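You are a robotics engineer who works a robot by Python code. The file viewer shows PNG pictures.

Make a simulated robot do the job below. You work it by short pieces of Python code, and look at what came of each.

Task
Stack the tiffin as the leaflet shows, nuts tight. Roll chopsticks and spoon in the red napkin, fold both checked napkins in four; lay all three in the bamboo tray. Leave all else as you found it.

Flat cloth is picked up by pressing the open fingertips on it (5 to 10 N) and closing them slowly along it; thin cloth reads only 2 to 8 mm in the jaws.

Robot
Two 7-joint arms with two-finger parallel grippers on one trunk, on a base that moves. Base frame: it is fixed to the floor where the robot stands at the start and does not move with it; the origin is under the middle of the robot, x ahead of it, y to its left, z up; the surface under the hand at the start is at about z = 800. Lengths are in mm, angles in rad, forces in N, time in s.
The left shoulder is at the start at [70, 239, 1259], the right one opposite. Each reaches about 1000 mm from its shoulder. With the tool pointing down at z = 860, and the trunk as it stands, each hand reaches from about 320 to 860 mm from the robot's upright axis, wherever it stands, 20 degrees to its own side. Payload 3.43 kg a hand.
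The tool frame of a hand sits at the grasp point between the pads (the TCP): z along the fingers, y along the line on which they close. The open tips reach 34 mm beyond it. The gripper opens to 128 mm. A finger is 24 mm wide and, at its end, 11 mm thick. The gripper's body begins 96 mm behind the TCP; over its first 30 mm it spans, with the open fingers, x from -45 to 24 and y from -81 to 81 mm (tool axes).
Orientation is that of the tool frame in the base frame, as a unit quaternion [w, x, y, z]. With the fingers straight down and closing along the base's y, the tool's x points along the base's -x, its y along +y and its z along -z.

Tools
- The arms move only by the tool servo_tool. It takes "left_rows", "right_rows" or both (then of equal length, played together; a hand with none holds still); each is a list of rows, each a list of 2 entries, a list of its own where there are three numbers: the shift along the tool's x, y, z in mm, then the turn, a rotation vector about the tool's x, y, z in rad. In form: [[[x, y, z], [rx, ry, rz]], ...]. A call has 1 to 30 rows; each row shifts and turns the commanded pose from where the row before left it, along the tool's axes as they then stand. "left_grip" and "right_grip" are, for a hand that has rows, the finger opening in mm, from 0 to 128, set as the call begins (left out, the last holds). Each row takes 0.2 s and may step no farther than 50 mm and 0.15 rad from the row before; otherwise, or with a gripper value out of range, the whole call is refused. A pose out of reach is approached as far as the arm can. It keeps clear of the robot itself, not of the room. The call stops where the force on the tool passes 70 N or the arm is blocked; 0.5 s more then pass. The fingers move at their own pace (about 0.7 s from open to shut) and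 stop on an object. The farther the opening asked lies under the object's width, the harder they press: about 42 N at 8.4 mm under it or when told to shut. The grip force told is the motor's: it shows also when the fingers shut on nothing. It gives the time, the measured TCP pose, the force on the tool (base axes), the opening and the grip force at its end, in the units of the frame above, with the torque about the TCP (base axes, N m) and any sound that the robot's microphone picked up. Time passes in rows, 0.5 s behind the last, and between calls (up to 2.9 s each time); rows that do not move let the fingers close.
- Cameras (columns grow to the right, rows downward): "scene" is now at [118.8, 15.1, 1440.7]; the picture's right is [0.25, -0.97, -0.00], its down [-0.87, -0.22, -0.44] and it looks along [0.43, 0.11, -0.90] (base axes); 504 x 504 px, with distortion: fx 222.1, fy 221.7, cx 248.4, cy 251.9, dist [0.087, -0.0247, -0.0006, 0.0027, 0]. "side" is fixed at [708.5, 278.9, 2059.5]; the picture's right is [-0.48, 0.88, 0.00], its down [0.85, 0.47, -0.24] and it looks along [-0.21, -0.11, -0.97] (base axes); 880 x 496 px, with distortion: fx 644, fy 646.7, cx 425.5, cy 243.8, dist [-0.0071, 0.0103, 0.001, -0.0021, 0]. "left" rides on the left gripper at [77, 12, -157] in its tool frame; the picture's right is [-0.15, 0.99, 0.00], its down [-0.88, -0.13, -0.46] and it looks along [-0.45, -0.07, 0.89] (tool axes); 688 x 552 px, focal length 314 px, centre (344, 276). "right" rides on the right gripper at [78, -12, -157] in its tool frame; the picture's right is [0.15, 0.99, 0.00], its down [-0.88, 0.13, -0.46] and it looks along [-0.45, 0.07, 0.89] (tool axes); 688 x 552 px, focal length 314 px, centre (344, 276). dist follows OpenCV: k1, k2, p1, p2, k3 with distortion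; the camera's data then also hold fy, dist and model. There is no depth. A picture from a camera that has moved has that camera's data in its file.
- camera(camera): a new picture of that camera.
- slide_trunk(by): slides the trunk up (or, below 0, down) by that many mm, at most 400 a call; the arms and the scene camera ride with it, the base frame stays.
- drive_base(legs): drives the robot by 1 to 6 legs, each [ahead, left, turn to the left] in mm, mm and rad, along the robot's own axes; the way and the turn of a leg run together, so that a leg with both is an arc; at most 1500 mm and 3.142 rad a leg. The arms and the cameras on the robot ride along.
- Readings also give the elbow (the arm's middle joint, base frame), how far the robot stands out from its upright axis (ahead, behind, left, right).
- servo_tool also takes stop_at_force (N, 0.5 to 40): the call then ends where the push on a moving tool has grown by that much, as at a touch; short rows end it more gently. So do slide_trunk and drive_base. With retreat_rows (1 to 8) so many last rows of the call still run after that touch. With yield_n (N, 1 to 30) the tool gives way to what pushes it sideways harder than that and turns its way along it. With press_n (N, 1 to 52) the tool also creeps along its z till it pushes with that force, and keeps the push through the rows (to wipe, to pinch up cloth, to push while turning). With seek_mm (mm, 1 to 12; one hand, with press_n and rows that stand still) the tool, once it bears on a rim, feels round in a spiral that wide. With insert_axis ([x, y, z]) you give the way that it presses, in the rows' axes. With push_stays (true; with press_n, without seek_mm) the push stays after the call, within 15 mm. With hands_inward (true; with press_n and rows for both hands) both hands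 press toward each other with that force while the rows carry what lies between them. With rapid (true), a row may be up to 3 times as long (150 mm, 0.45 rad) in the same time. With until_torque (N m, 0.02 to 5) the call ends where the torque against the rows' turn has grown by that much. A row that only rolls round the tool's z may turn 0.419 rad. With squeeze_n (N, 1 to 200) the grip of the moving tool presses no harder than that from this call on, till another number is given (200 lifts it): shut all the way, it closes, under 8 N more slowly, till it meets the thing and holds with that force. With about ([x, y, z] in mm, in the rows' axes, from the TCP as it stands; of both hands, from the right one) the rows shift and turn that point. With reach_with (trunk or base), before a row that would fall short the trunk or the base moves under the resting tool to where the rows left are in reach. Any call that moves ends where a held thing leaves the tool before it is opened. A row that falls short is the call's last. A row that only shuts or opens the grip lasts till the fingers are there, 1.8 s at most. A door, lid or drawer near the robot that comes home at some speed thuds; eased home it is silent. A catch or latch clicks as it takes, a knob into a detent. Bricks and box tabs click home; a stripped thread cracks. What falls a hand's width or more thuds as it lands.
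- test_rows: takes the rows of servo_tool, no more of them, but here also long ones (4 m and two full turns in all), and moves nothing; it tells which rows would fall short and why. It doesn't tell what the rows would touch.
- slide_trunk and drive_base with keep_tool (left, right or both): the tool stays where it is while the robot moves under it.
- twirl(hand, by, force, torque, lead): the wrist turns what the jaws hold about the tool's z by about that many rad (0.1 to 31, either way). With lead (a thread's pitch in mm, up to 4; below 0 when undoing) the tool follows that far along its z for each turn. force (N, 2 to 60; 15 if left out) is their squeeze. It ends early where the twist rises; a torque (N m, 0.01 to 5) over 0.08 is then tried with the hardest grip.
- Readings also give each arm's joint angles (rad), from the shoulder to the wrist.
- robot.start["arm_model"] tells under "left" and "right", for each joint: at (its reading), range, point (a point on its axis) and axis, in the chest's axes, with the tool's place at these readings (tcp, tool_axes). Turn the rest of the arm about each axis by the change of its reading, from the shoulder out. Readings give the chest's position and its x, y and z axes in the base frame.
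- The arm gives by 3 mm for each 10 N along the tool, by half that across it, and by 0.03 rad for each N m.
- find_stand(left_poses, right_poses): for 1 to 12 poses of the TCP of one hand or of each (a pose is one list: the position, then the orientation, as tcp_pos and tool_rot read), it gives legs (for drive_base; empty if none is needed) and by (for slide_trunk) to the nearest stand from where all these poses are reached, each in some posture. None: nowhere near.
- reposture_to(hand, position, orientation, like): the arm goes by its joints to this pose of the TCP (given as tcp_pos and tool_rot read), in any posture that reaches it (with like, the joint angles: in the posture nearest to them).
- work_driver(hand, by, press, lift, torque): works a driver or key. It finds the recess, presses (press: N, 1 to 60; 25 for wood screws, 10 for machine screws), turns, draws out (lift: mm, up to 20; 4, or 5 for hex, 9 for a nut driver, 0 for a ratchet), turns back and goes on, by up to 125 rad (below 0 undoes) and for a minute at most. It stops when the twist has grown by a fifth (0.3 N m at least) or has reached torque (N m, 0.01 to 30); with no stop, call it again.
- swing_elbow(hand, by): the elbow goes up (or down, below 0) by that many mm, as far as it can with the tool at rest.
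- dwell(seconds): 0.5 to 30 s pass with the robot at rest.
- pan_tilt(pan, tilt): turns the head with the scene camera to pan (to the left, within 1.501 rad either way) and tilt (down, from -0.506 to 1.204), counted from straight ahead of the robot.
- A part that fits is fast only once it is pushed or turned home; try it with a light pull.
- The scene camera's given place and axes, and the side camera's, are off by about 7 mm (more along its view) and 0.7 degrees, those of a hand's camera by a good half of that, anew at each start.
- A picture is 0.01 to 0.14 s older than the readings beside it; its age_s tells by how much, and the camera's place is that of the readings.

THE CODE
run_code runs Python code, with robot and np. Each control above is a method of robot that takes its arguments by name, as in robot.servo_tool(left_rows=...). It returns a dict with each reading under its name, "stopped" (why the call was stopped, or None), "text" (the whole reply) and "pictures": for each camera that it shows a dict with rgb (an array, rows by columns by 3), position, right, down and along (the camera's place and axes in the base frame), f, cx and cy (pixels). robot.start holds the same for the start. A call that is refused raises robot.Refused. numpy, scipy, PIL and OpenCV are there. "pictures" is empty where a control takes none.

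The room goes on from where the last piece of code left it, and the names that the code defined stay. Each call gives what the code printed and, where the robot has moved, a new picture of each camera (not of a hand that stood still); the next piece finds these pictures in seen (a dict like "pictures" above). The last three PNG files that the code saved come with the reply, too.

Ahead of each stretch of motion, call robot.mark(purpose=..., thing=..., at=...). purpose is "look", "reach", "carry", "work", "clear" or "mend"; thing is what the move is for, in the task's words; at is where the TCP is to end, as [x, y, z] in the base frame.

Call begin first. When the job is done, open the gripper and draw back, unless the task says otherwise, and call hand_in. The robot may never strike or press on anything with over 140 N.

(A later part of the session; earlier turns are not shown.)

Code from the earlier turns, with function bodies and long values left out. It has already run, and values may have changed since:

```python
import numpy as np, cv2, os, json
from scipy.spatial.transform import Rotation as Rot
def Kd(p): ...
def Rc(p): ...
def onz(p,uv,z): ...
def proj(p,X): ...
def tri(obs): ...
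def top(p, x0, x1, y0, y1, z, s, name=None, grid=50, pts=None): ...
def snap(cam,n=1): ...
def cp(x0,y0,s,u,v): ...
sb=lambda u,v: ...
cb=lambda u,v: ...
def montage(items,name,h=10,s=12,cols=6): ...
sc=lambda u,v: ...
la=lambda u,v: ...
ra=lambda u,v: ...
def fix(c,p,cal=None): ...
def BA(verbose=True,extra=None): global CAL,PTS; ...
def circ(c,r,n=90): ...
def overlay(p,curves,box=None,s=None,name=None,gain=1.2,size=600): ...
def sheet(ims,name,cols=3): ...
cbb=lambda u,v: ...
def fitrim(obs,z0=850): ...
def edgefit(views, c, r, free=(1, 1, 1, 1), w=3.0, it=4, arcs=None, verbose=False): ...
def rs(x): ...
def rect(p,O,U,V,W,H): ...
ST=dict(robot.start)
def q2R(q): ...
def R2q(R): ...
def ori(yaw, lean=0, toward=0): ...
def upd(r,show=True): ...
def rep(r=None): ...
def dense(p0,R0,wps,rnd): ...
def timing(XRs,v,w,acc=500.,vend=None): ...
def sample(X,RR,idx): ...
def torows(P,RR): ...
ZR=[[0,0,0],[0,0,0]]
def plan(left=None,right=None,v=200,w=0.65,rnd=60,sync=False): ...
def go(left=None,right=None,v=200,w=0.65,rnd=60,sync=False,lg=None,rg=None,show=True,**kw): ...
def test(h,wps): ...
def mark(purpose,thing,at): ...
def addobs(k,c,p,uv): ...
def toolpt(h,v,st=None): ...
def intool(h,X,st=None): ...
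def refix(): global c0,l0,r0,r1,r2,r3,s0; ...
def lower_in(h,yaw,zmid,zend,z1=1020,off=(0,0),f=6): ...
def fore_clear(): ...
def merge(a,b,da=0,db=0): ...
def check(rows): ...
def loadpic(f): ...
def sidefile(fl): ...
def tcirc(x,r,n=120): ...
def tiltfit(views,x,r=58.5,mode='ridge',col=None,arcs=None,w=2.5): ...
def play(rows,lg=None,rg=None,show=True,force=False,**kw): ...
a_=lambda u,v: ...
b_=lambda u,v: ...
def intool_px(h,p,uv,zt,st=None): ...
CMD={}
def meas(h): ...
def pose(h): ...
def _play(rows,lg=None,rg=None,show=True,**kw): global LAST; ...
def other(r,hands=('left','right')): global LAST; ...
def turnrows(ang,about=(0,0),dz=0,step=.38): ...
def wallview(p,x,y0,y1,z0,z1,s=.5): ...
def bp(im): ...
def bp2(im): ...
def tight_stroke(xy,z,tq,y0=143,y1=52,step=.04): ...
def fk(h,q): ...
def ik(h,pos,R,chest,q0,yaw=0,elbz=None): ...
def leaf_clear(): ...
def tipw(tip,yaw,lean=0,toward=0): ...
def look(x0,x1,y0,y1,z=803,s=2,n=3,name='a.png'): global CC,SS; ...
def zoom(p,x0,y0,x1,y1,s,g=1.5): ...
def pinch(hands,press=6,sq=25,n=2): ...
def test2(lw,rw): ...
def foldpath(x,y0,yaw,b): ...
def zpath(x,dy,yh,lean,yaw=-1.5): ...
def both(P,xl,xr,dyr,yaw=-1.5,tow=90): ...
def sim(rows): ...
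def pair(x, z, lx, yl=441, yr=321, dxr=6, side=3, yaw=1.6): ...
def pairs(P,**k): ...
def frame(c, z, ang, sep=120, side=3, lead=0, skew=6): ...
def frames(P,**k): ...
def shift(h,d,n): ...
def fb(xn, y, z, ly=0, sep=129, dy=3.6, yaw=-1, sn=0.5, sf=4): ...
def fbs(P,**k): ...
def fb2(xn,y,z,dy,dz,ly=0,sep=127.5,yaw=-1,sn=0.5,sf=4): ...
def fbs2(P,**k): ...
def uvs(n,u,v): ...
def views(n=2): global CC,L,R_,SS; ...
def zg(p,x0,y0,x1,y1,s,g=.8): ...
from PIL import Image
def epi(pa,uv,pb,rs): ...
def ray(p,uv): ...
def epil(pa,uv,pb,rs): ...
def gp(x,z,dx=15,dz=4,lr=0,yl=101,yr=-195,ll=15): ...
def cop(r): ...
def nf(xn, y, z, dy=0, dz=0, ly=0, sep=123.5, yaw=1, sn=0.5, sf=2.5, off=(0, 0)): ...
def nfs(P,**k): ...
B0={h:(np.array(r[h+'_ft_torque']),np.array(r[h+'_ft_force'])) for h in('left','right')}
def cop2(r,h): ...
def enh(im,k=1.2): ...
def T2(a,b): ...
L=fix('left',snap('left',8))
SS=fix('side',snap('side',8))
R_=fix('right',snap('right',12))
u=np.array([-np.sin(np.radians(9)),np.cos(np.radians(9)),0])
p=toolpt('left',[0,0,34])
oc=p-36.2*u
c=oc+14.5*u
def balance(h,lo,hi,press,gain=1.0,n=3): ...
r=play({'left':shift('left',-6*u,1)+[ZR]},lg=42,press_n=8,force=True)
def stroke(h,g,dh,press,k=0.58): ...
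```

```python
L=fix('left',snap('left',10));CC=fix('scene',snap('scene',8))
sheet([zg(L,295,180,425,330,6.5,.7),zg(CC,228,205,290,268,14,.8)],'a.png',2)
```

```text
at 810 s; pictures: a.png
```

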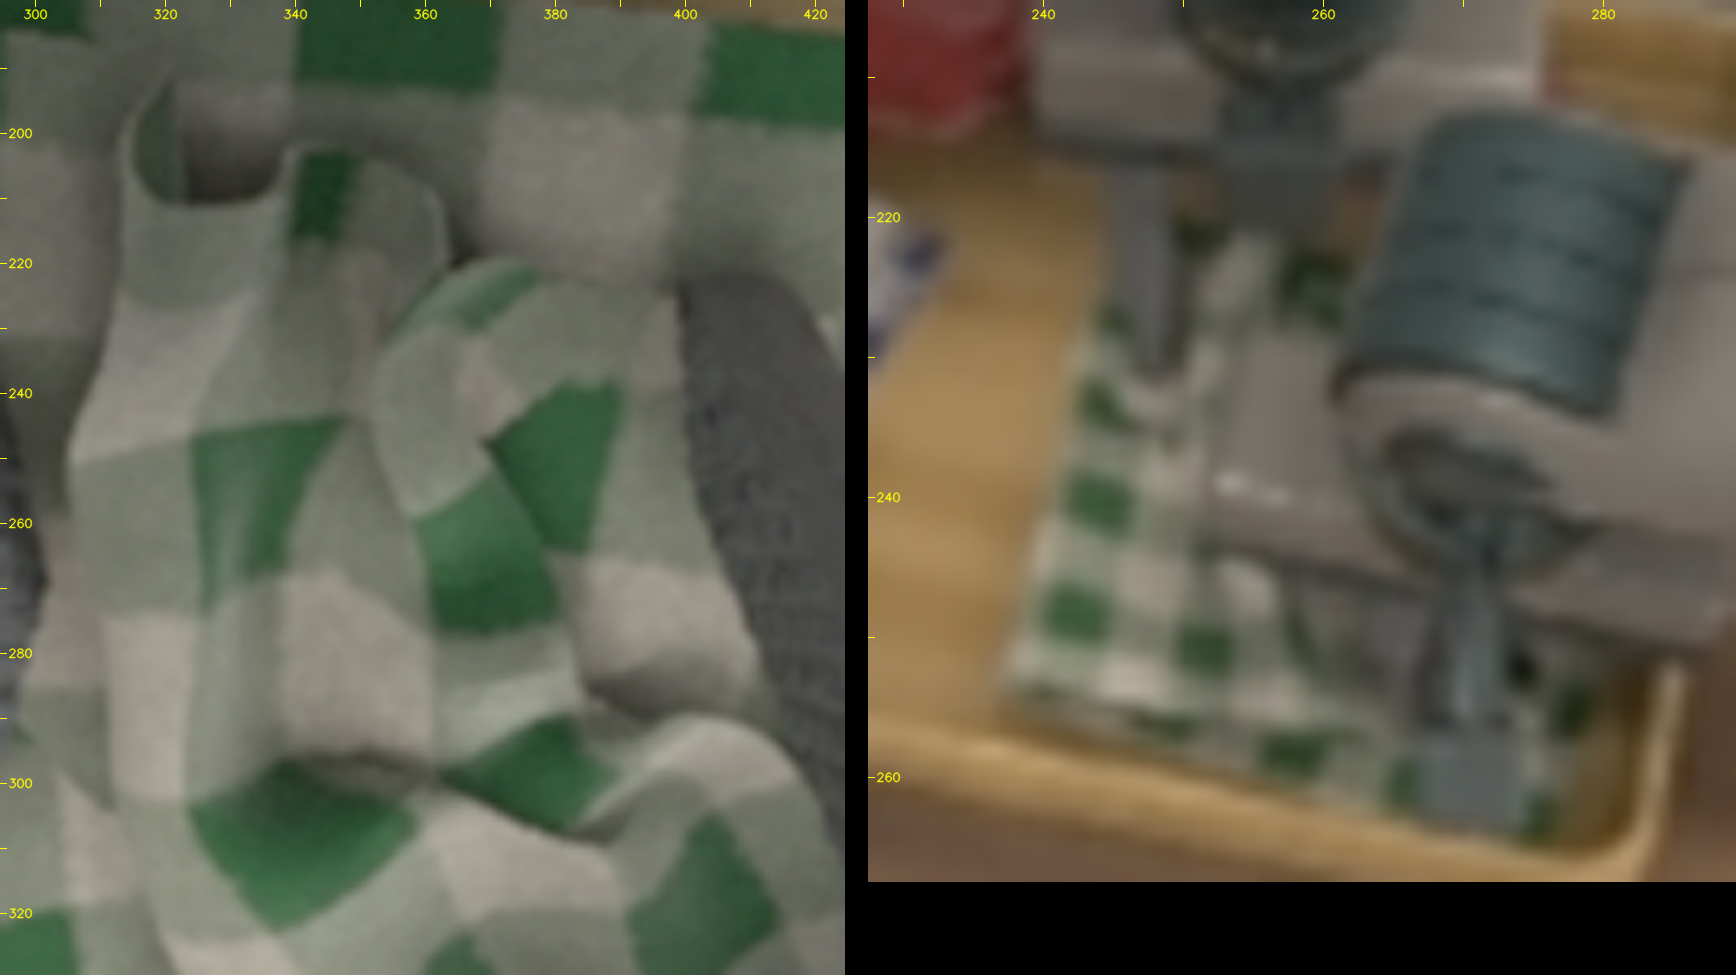

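```python
p=toolpt('left',[0,0,34]);ic=np.array([726.5,212.5,0])
c=ic-u*(19+5.5)
mark('reach','green checked napkin',tipw((c[0],c[1],810),-171)[0])
r=go(left=[tipw((p[0],p[1],836),-171,1.6,-81)],v=80,show=False)
r=go(left=[tipw((c[0],c[1],837),-171,1.6,-81)],v=90,lg=38,show=False)
B0['left']=(np.array(ST['left_ft_torque']),np.array(ST['left_ft_force']))
mark('work','green checked napkin',tipw((c[0],c[1],810),-171)[0])
r=go(left=[tipw((c[0],c[1]+1,812.5),-171,1.8,-81)],v=50,show=False)
r=play({'left':[ZR]*4},press_n=8,force=True,show=False)
CMD.pop('left',None);print(cop2(r,'left'),toolpt('left',[0,0,34]),pose('left')[1].apply([0,0,1]))
views(3);im0=enh(top(L,620,810,50,260,810,4.2,grid=20),.6)
stroke('left',50,1.5,8)
views(4)
sheet([im0,enh(top(L,620,810,50,260,810,4.2,grid=20),.6)],'a.png',2)
```

```text
(-22.3, 10.8) [730.5878495  188.74755328 809.41965055] [ 0.00258381 -0.03389549 -0.99942204]
50 F [-1.2, 2.2, 7.1] inner [727.7 214.1 808.5] outer [736.9 153.9 810.5] None
at 815 s; pictures: scene, left, side, a.png
```

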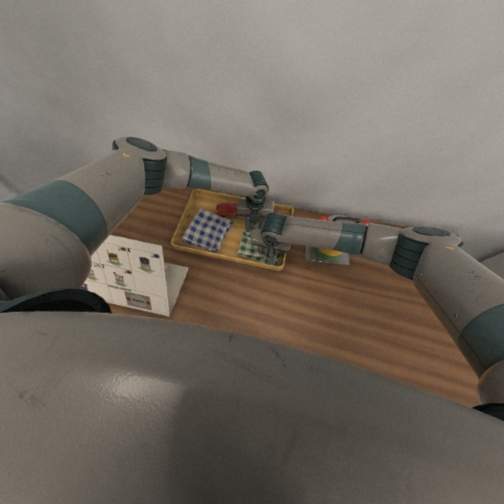

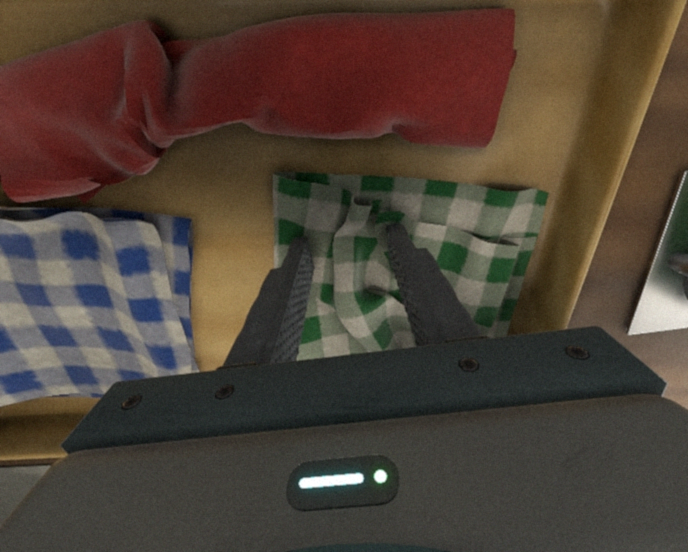

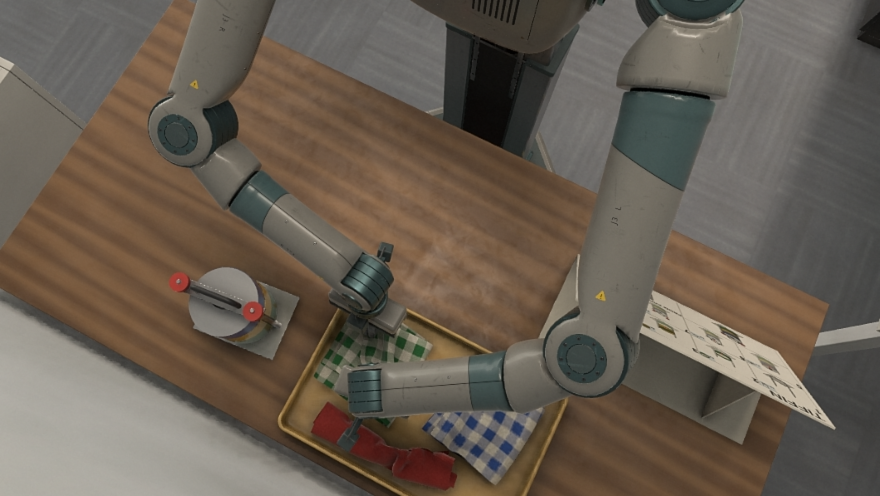

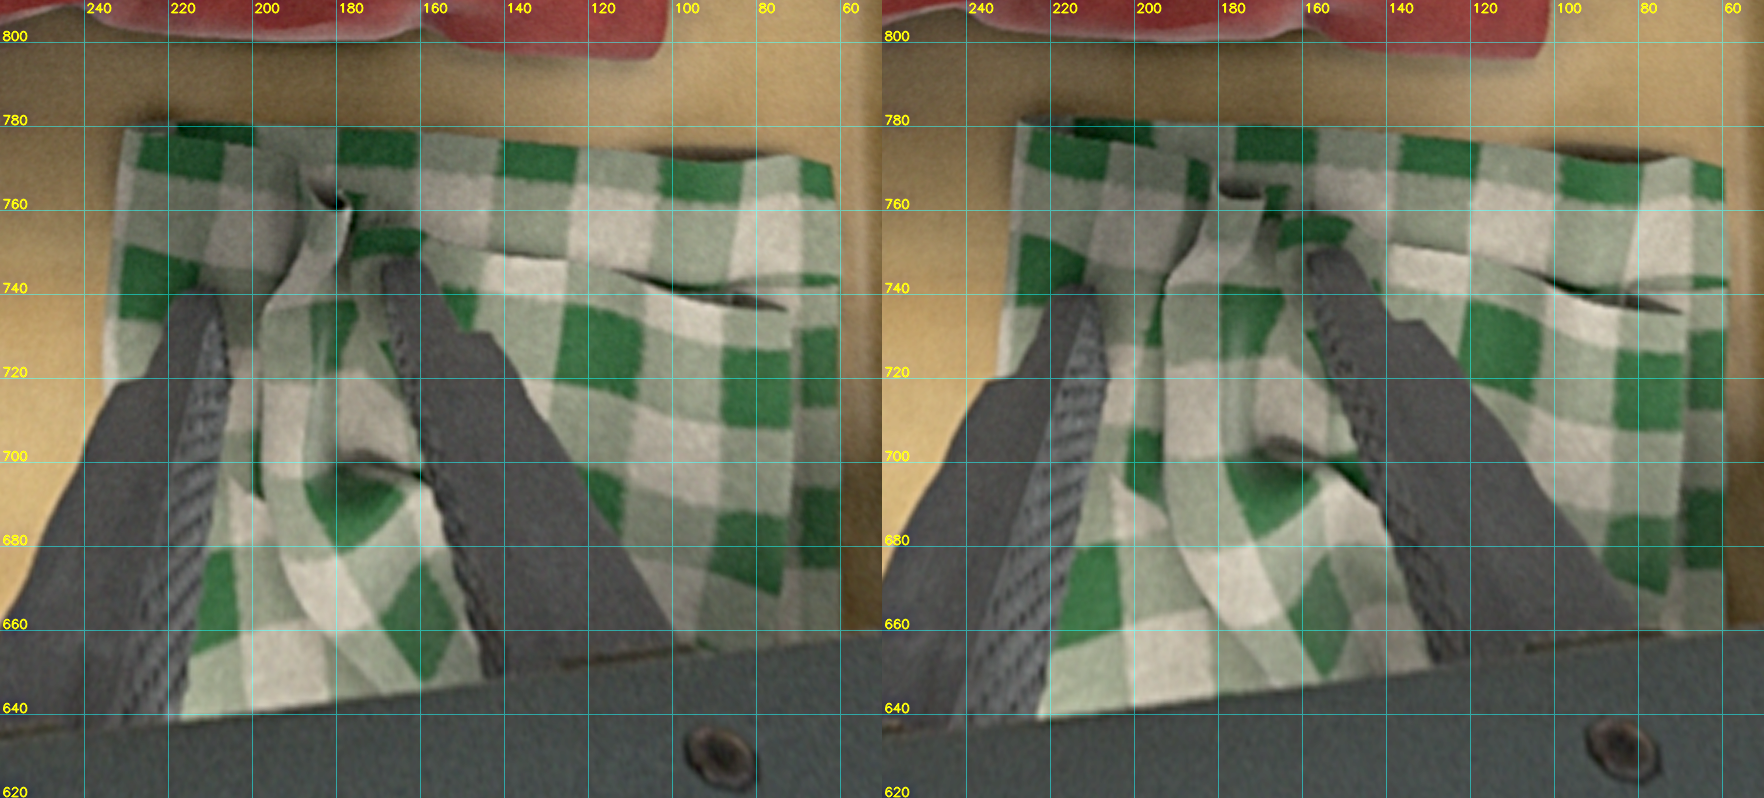

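```python
R=pose('left')[1];yv=R.apply([0,1,0]);yv=yv*np.sign(yv[1]);yv[2]=0
ax=R.inv().apply(-np.cross(yv,[0,0,1]))*np.radians(0.6)
play({'left':[[[0,0,0],list(map(float,ax))],ZR]},press_n=9,force=True,about=[0,0,34],show=False);CMD.pop('left',None)
stroke('left',62,2.4,9,k=0.2)
views(3);im0=enh(top(L,620,810,50,260,810,4.2,grid=20),.6)
sheet([im0,zg(L,270,130,520,340,3.6,.8)],'a.png',2)
```

```text
62 F [0.2, 2.3, 8.4] inner [727.1 217.  808.2] outer [738.3 144.9 810.6] None
at 816 s; pictures: scene, left, side, a.png
```

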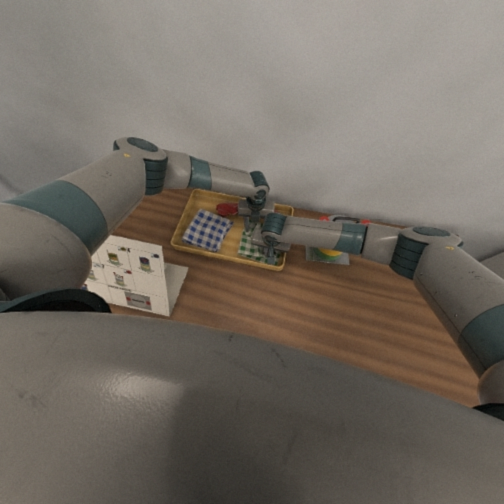

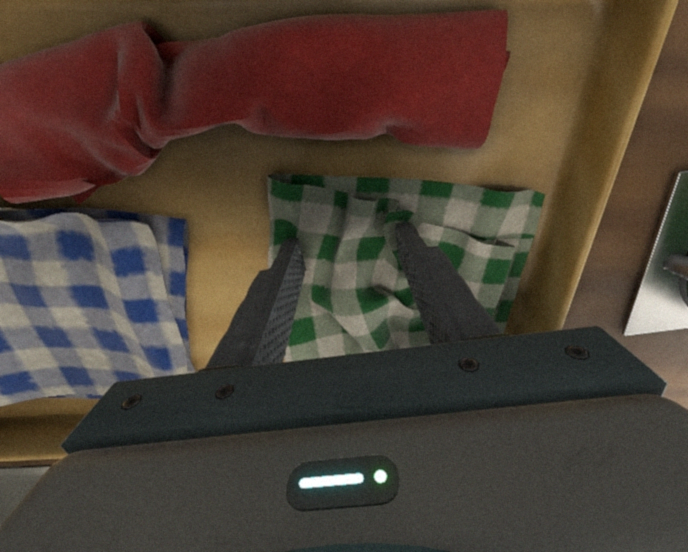

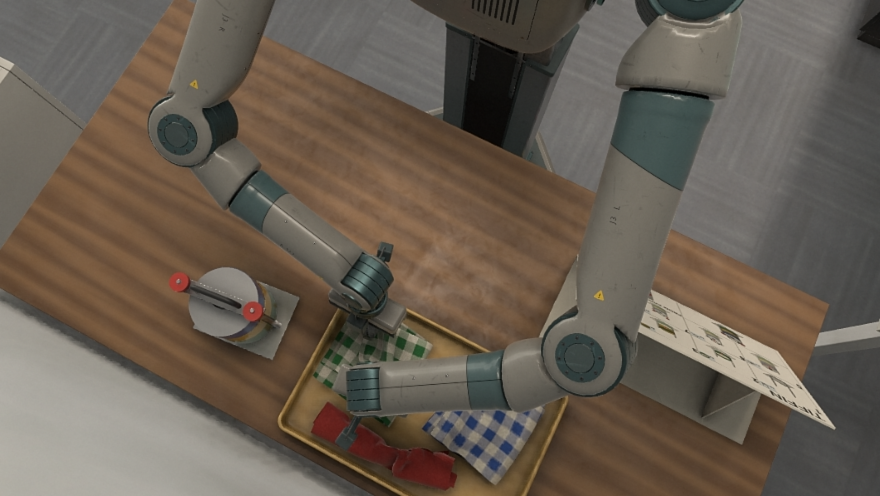

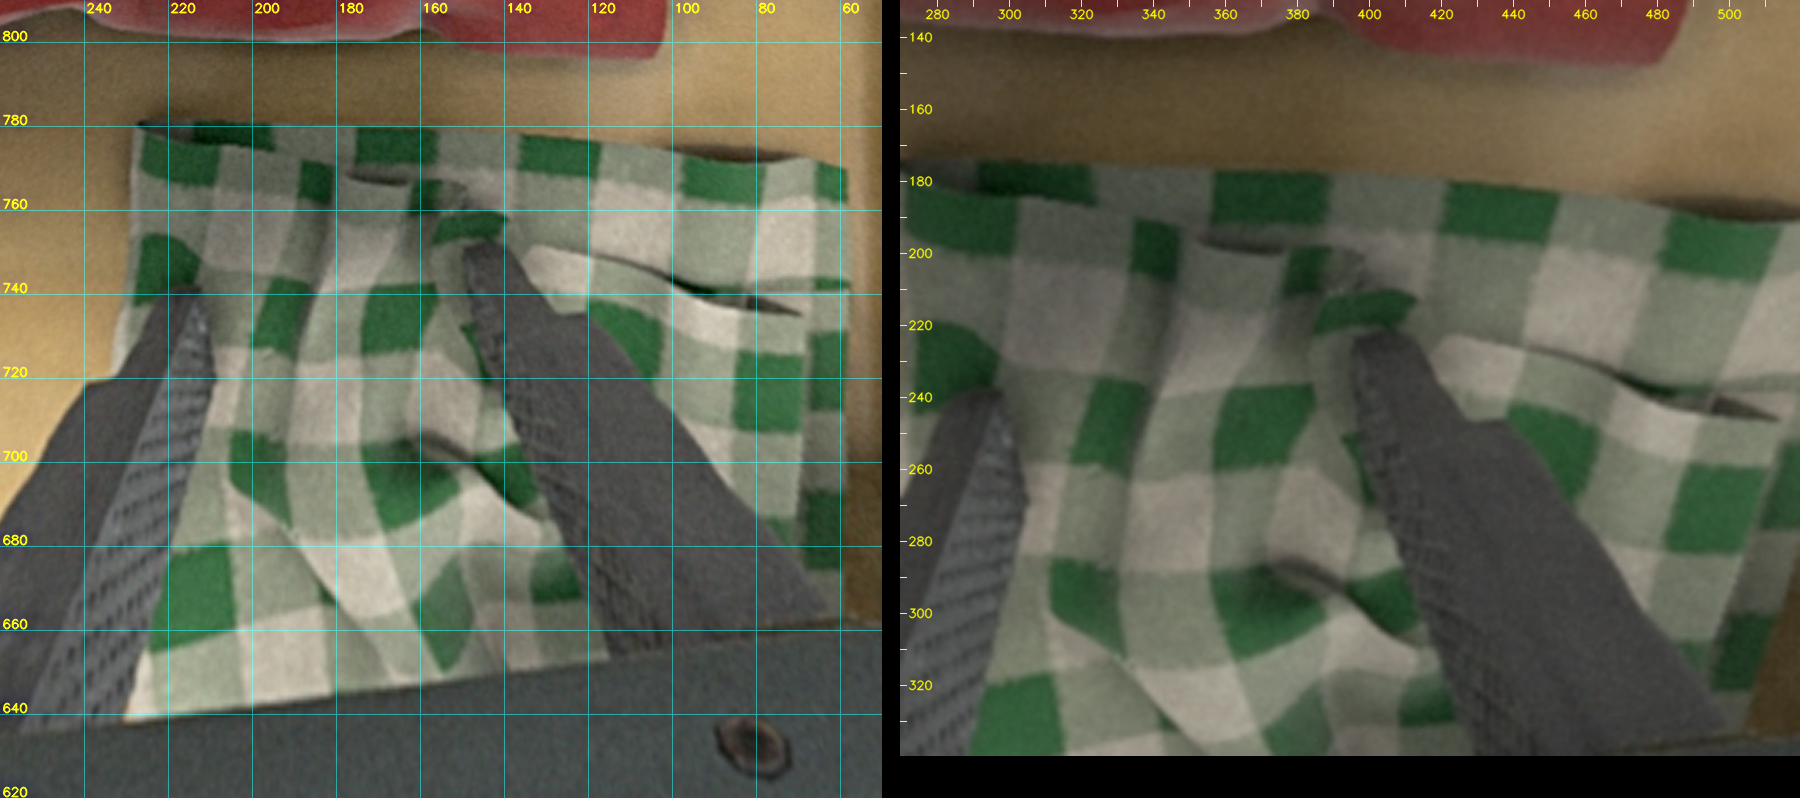

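```python
stroke('left',74,2.4,9,k=0.5)
views(3);im0=enh(top(L,620,810,50,260,810,4.2,grid=20),.6)
stroke('left',86,2.4,9,k=0.5)
views(3)
sheet([im0,enh(top(L,620,810,50,260,810,4.2,grid=20),.6)],'a.png',2)
```

```text
74 F [-1.5, 2.7, 8.7] inner [727.1 217.5 808.2] outer [740.1 133.5 810.4] None
86 F [-0.6, 2.5, 7.8] inner [726.5 217.5 808.1] outer [741.7 121.5 809.5] None
at 818 s; pictures: scene, left, side, a.png
```

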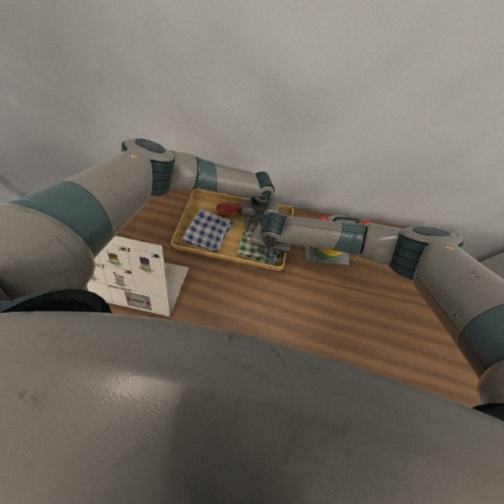

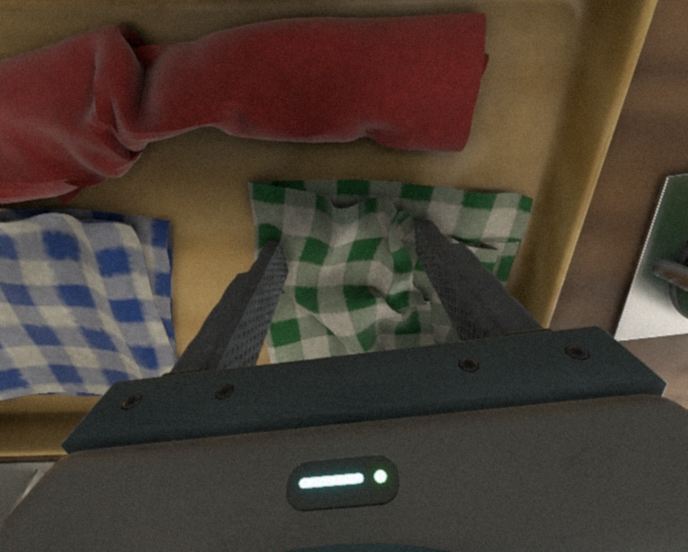

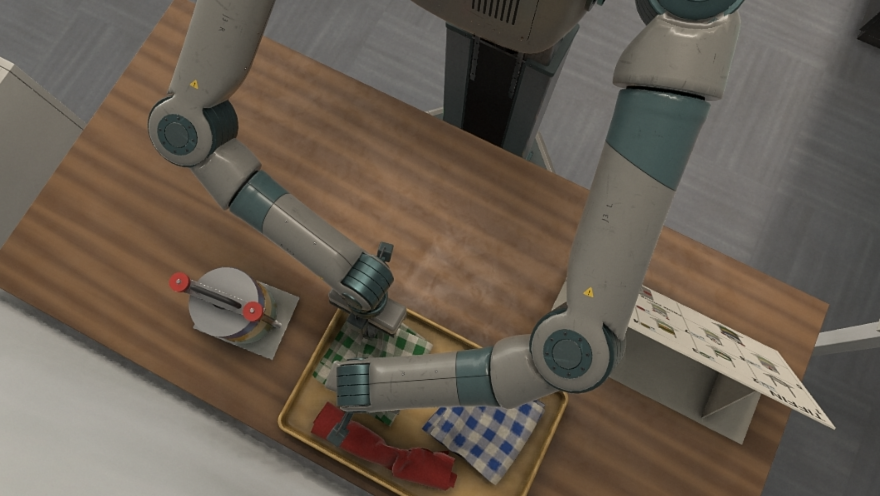

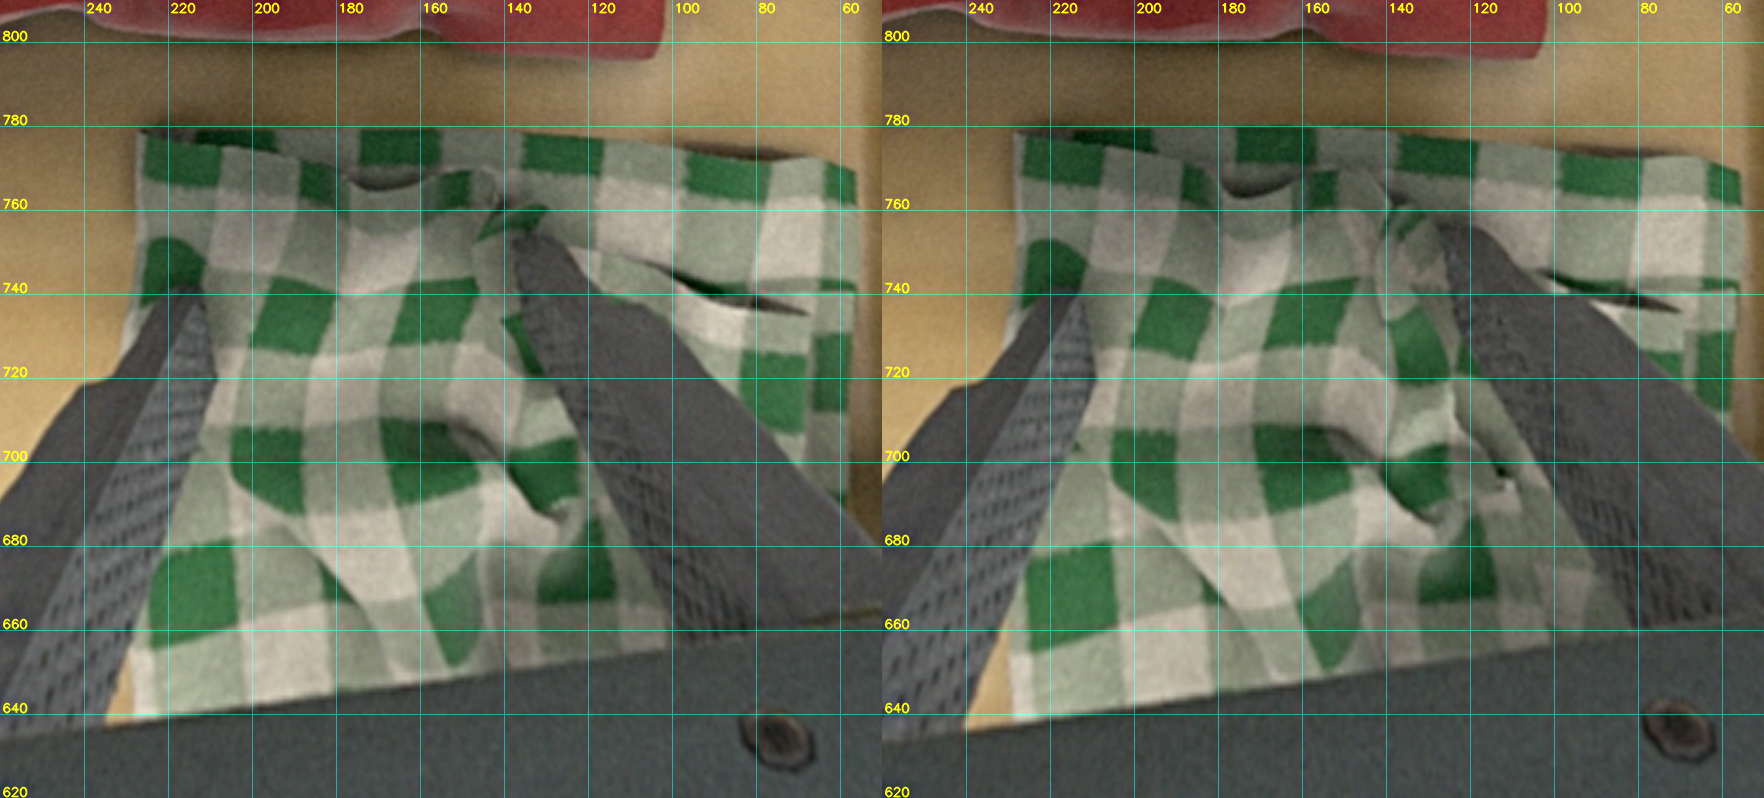

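```python
L=fix('left',snap('left',12))
Image.fromarray(zg(L,320,185,460,345,7,.65)).save('a.png')
```

```text
at 818 s; pictures: a.png
```

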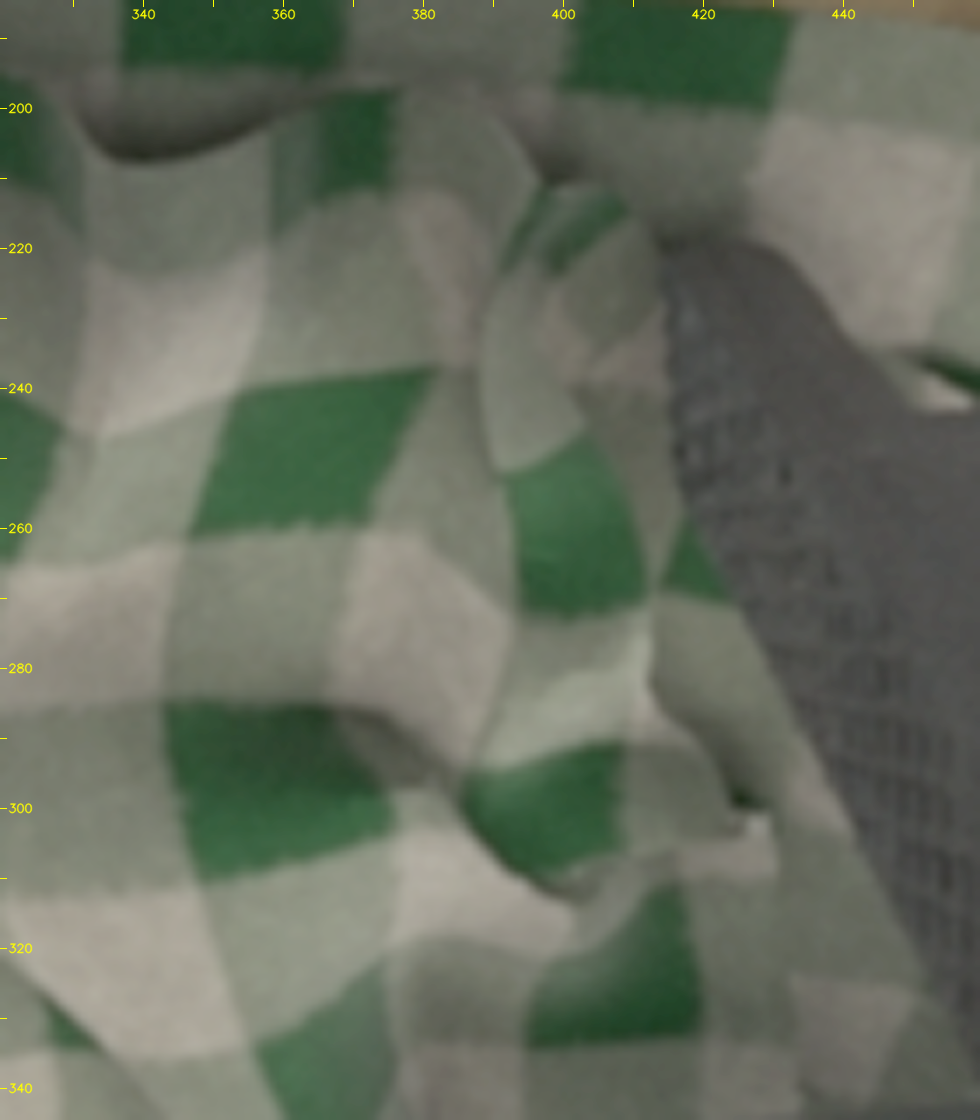

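```python
mark('work','green checked napkin',pose('right')[0]+[-17,-14,0])
r=play({'right':[ZR]*3},press_n=2,force=True)
CMD.pop('right',None)
r=play({'right':shift('right',[-18,-15,0],4)+[ZR]},press_n=2,force=True)
CMD.pop('right',None);print(toolpt('right',[0,0,34]),ST['left_ft_force'])
views(4)
sheet([enh(top(R_,570,790,50,260,812,4.2,grid=20),.6),enh(top(L,590,810,50,260,810,4.2,grid=20),.6)],'a.png',2)
```

```text
t=819.1 stop=None
 right p=[634.4, 109.9, 844.3] yaw=0.4 z=[ 0.169  0.038 -0.985] F=[0.8, 0.3, 2.1] T=[-0.04, 0.05, 0.01] w=2.8 gf=0.1 elb=[526.0, -211.0, 1192.9]
t=820.4 stop=None
 right p=[617.0, 97.4, 844.4] yaw=0.6 z=[ 0.171  0.044 -0.984] F=[2.9, 1.8, 5.2] T=[0.01, -0.02, 0.02] w=2.5 gf=0.0 elb=[520.0, -229.0, 1189.0]
[622.82067296  98.90770323 810.93589091] [-1.3, 1.2, 8.1]
at 820 s; pictures: scene, right, side, a.png
```

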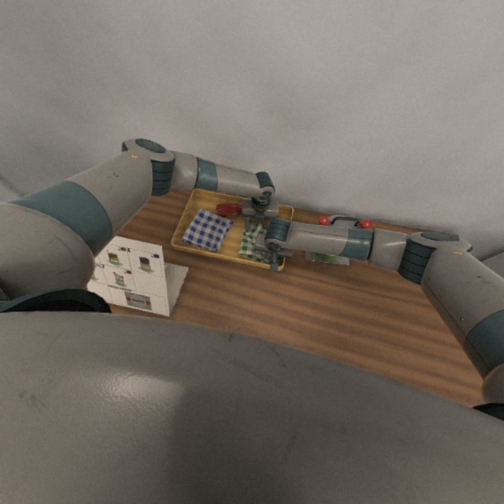

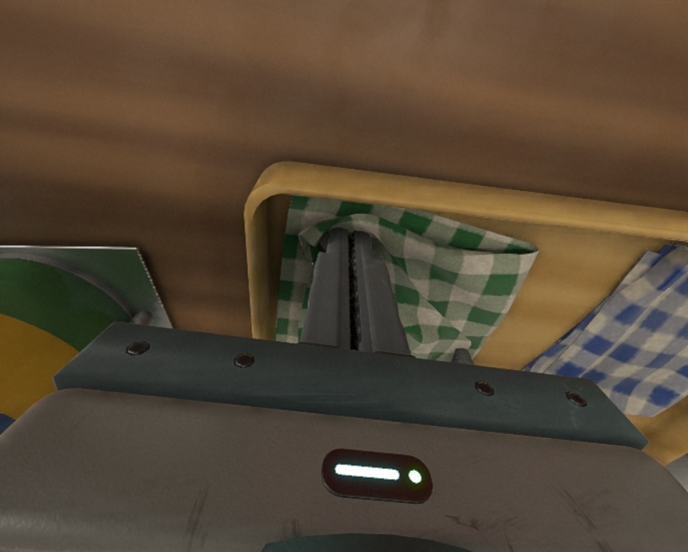

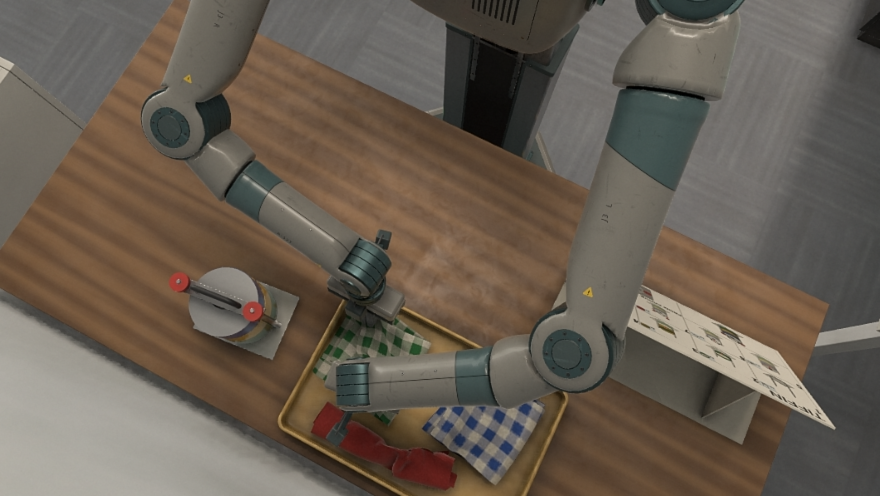

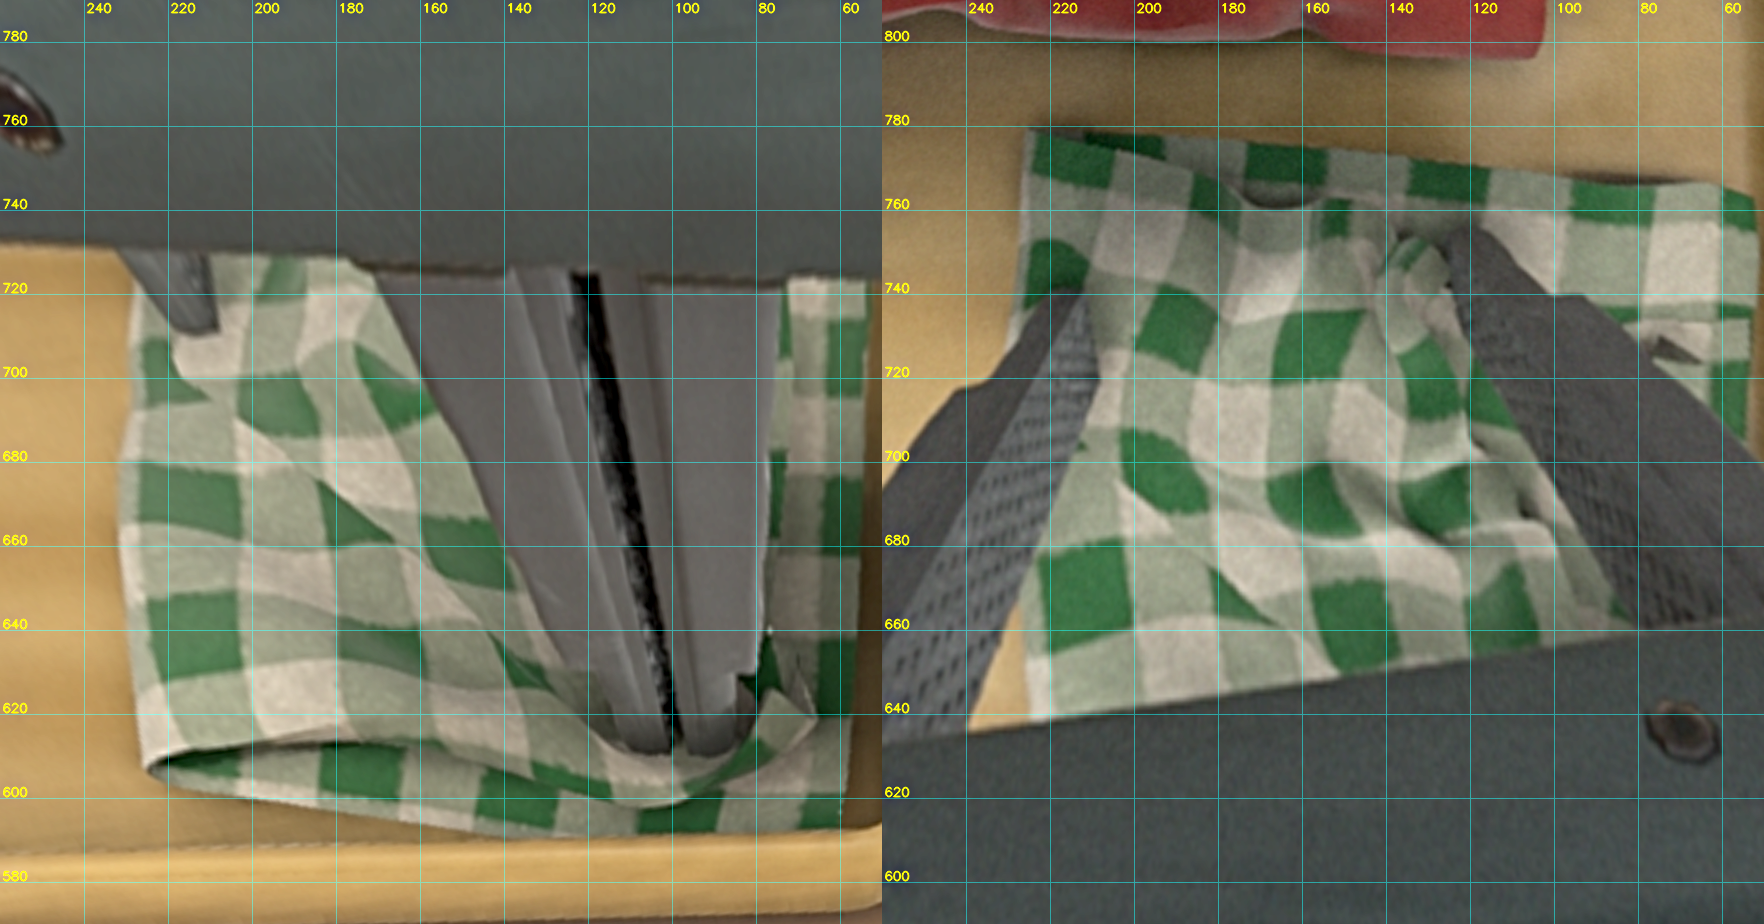

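```python
p=toolpt('right',[0,0,34])
wr=[tipw((p[0],p[1],840),0,10,15),tipw((590,80,880),0,5,15),tipw((560,60,900),0)]
mark('clear','green checked napkin',wr[-1][0])
r=go(right=wr,v=130,rnd=20,show=False)
R=pose('left')[1];sg=np.sign(R.apply([0,1,0])[1]);ab=[0,float(sg*48.5),34]
yv=R.apply([0,1,0])*sg;yv[2]=0
ax=R.inv().apply(-np.cross(yv,[0,0,1]))*np.radians(-0.35)
mark('carry','green checked napkin',pose('left')[0]+[4,23,0])
n=5;rows=[];Rk=R
for i in range(n):
    rv=np.array([0,0,-np.radians(6)/n])+(ax if i==0 else 0)
    rows.append([list(map(float,Rk.inv().apply(np.array([-1,23,0])/n))),list(map(float,rv))]);Rk=Rk*Rot.from_rotvec(rv)
r=play({'left':rows+[ZR]},press_n=7,force=True,about=ab)
CMD.pop('left',None);print(toolpt('left',ab),toolpt('left',[0,-ab[1],34]))
views(4)
sheet([enh(top(CC,570,810,40,280,810,3.8,grid=20),.6),enh(top(L,570,810,40,280,810,3.8,grid=20),.6)],'a.png',2)
sheet([enh(top(R_,570,810,40,280,810,3.8,grid=20),.6),enh(top(SS,570,810,40,280,810,3.8,grid=20),.6)],'b.png',2)
```

```text
t=824.6 stop=None
 left p=[739.0, 190.6, 843.1] yaw=-165.3 z=[ 0.003 -0.022 -1.   ] F=[-0.7, -3.2, 8.1] T=[0.43, -0.04, 0.04] w=85.8 gf=0.0 elb=[549.0, 418.0, 1256.0]
[726.78602175 236.75833141 808.05036124] [751.40535735 142.95848052 810.1660854 ]
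at 825 s; pictures: scene, right, left, side, a.png, b.png
```

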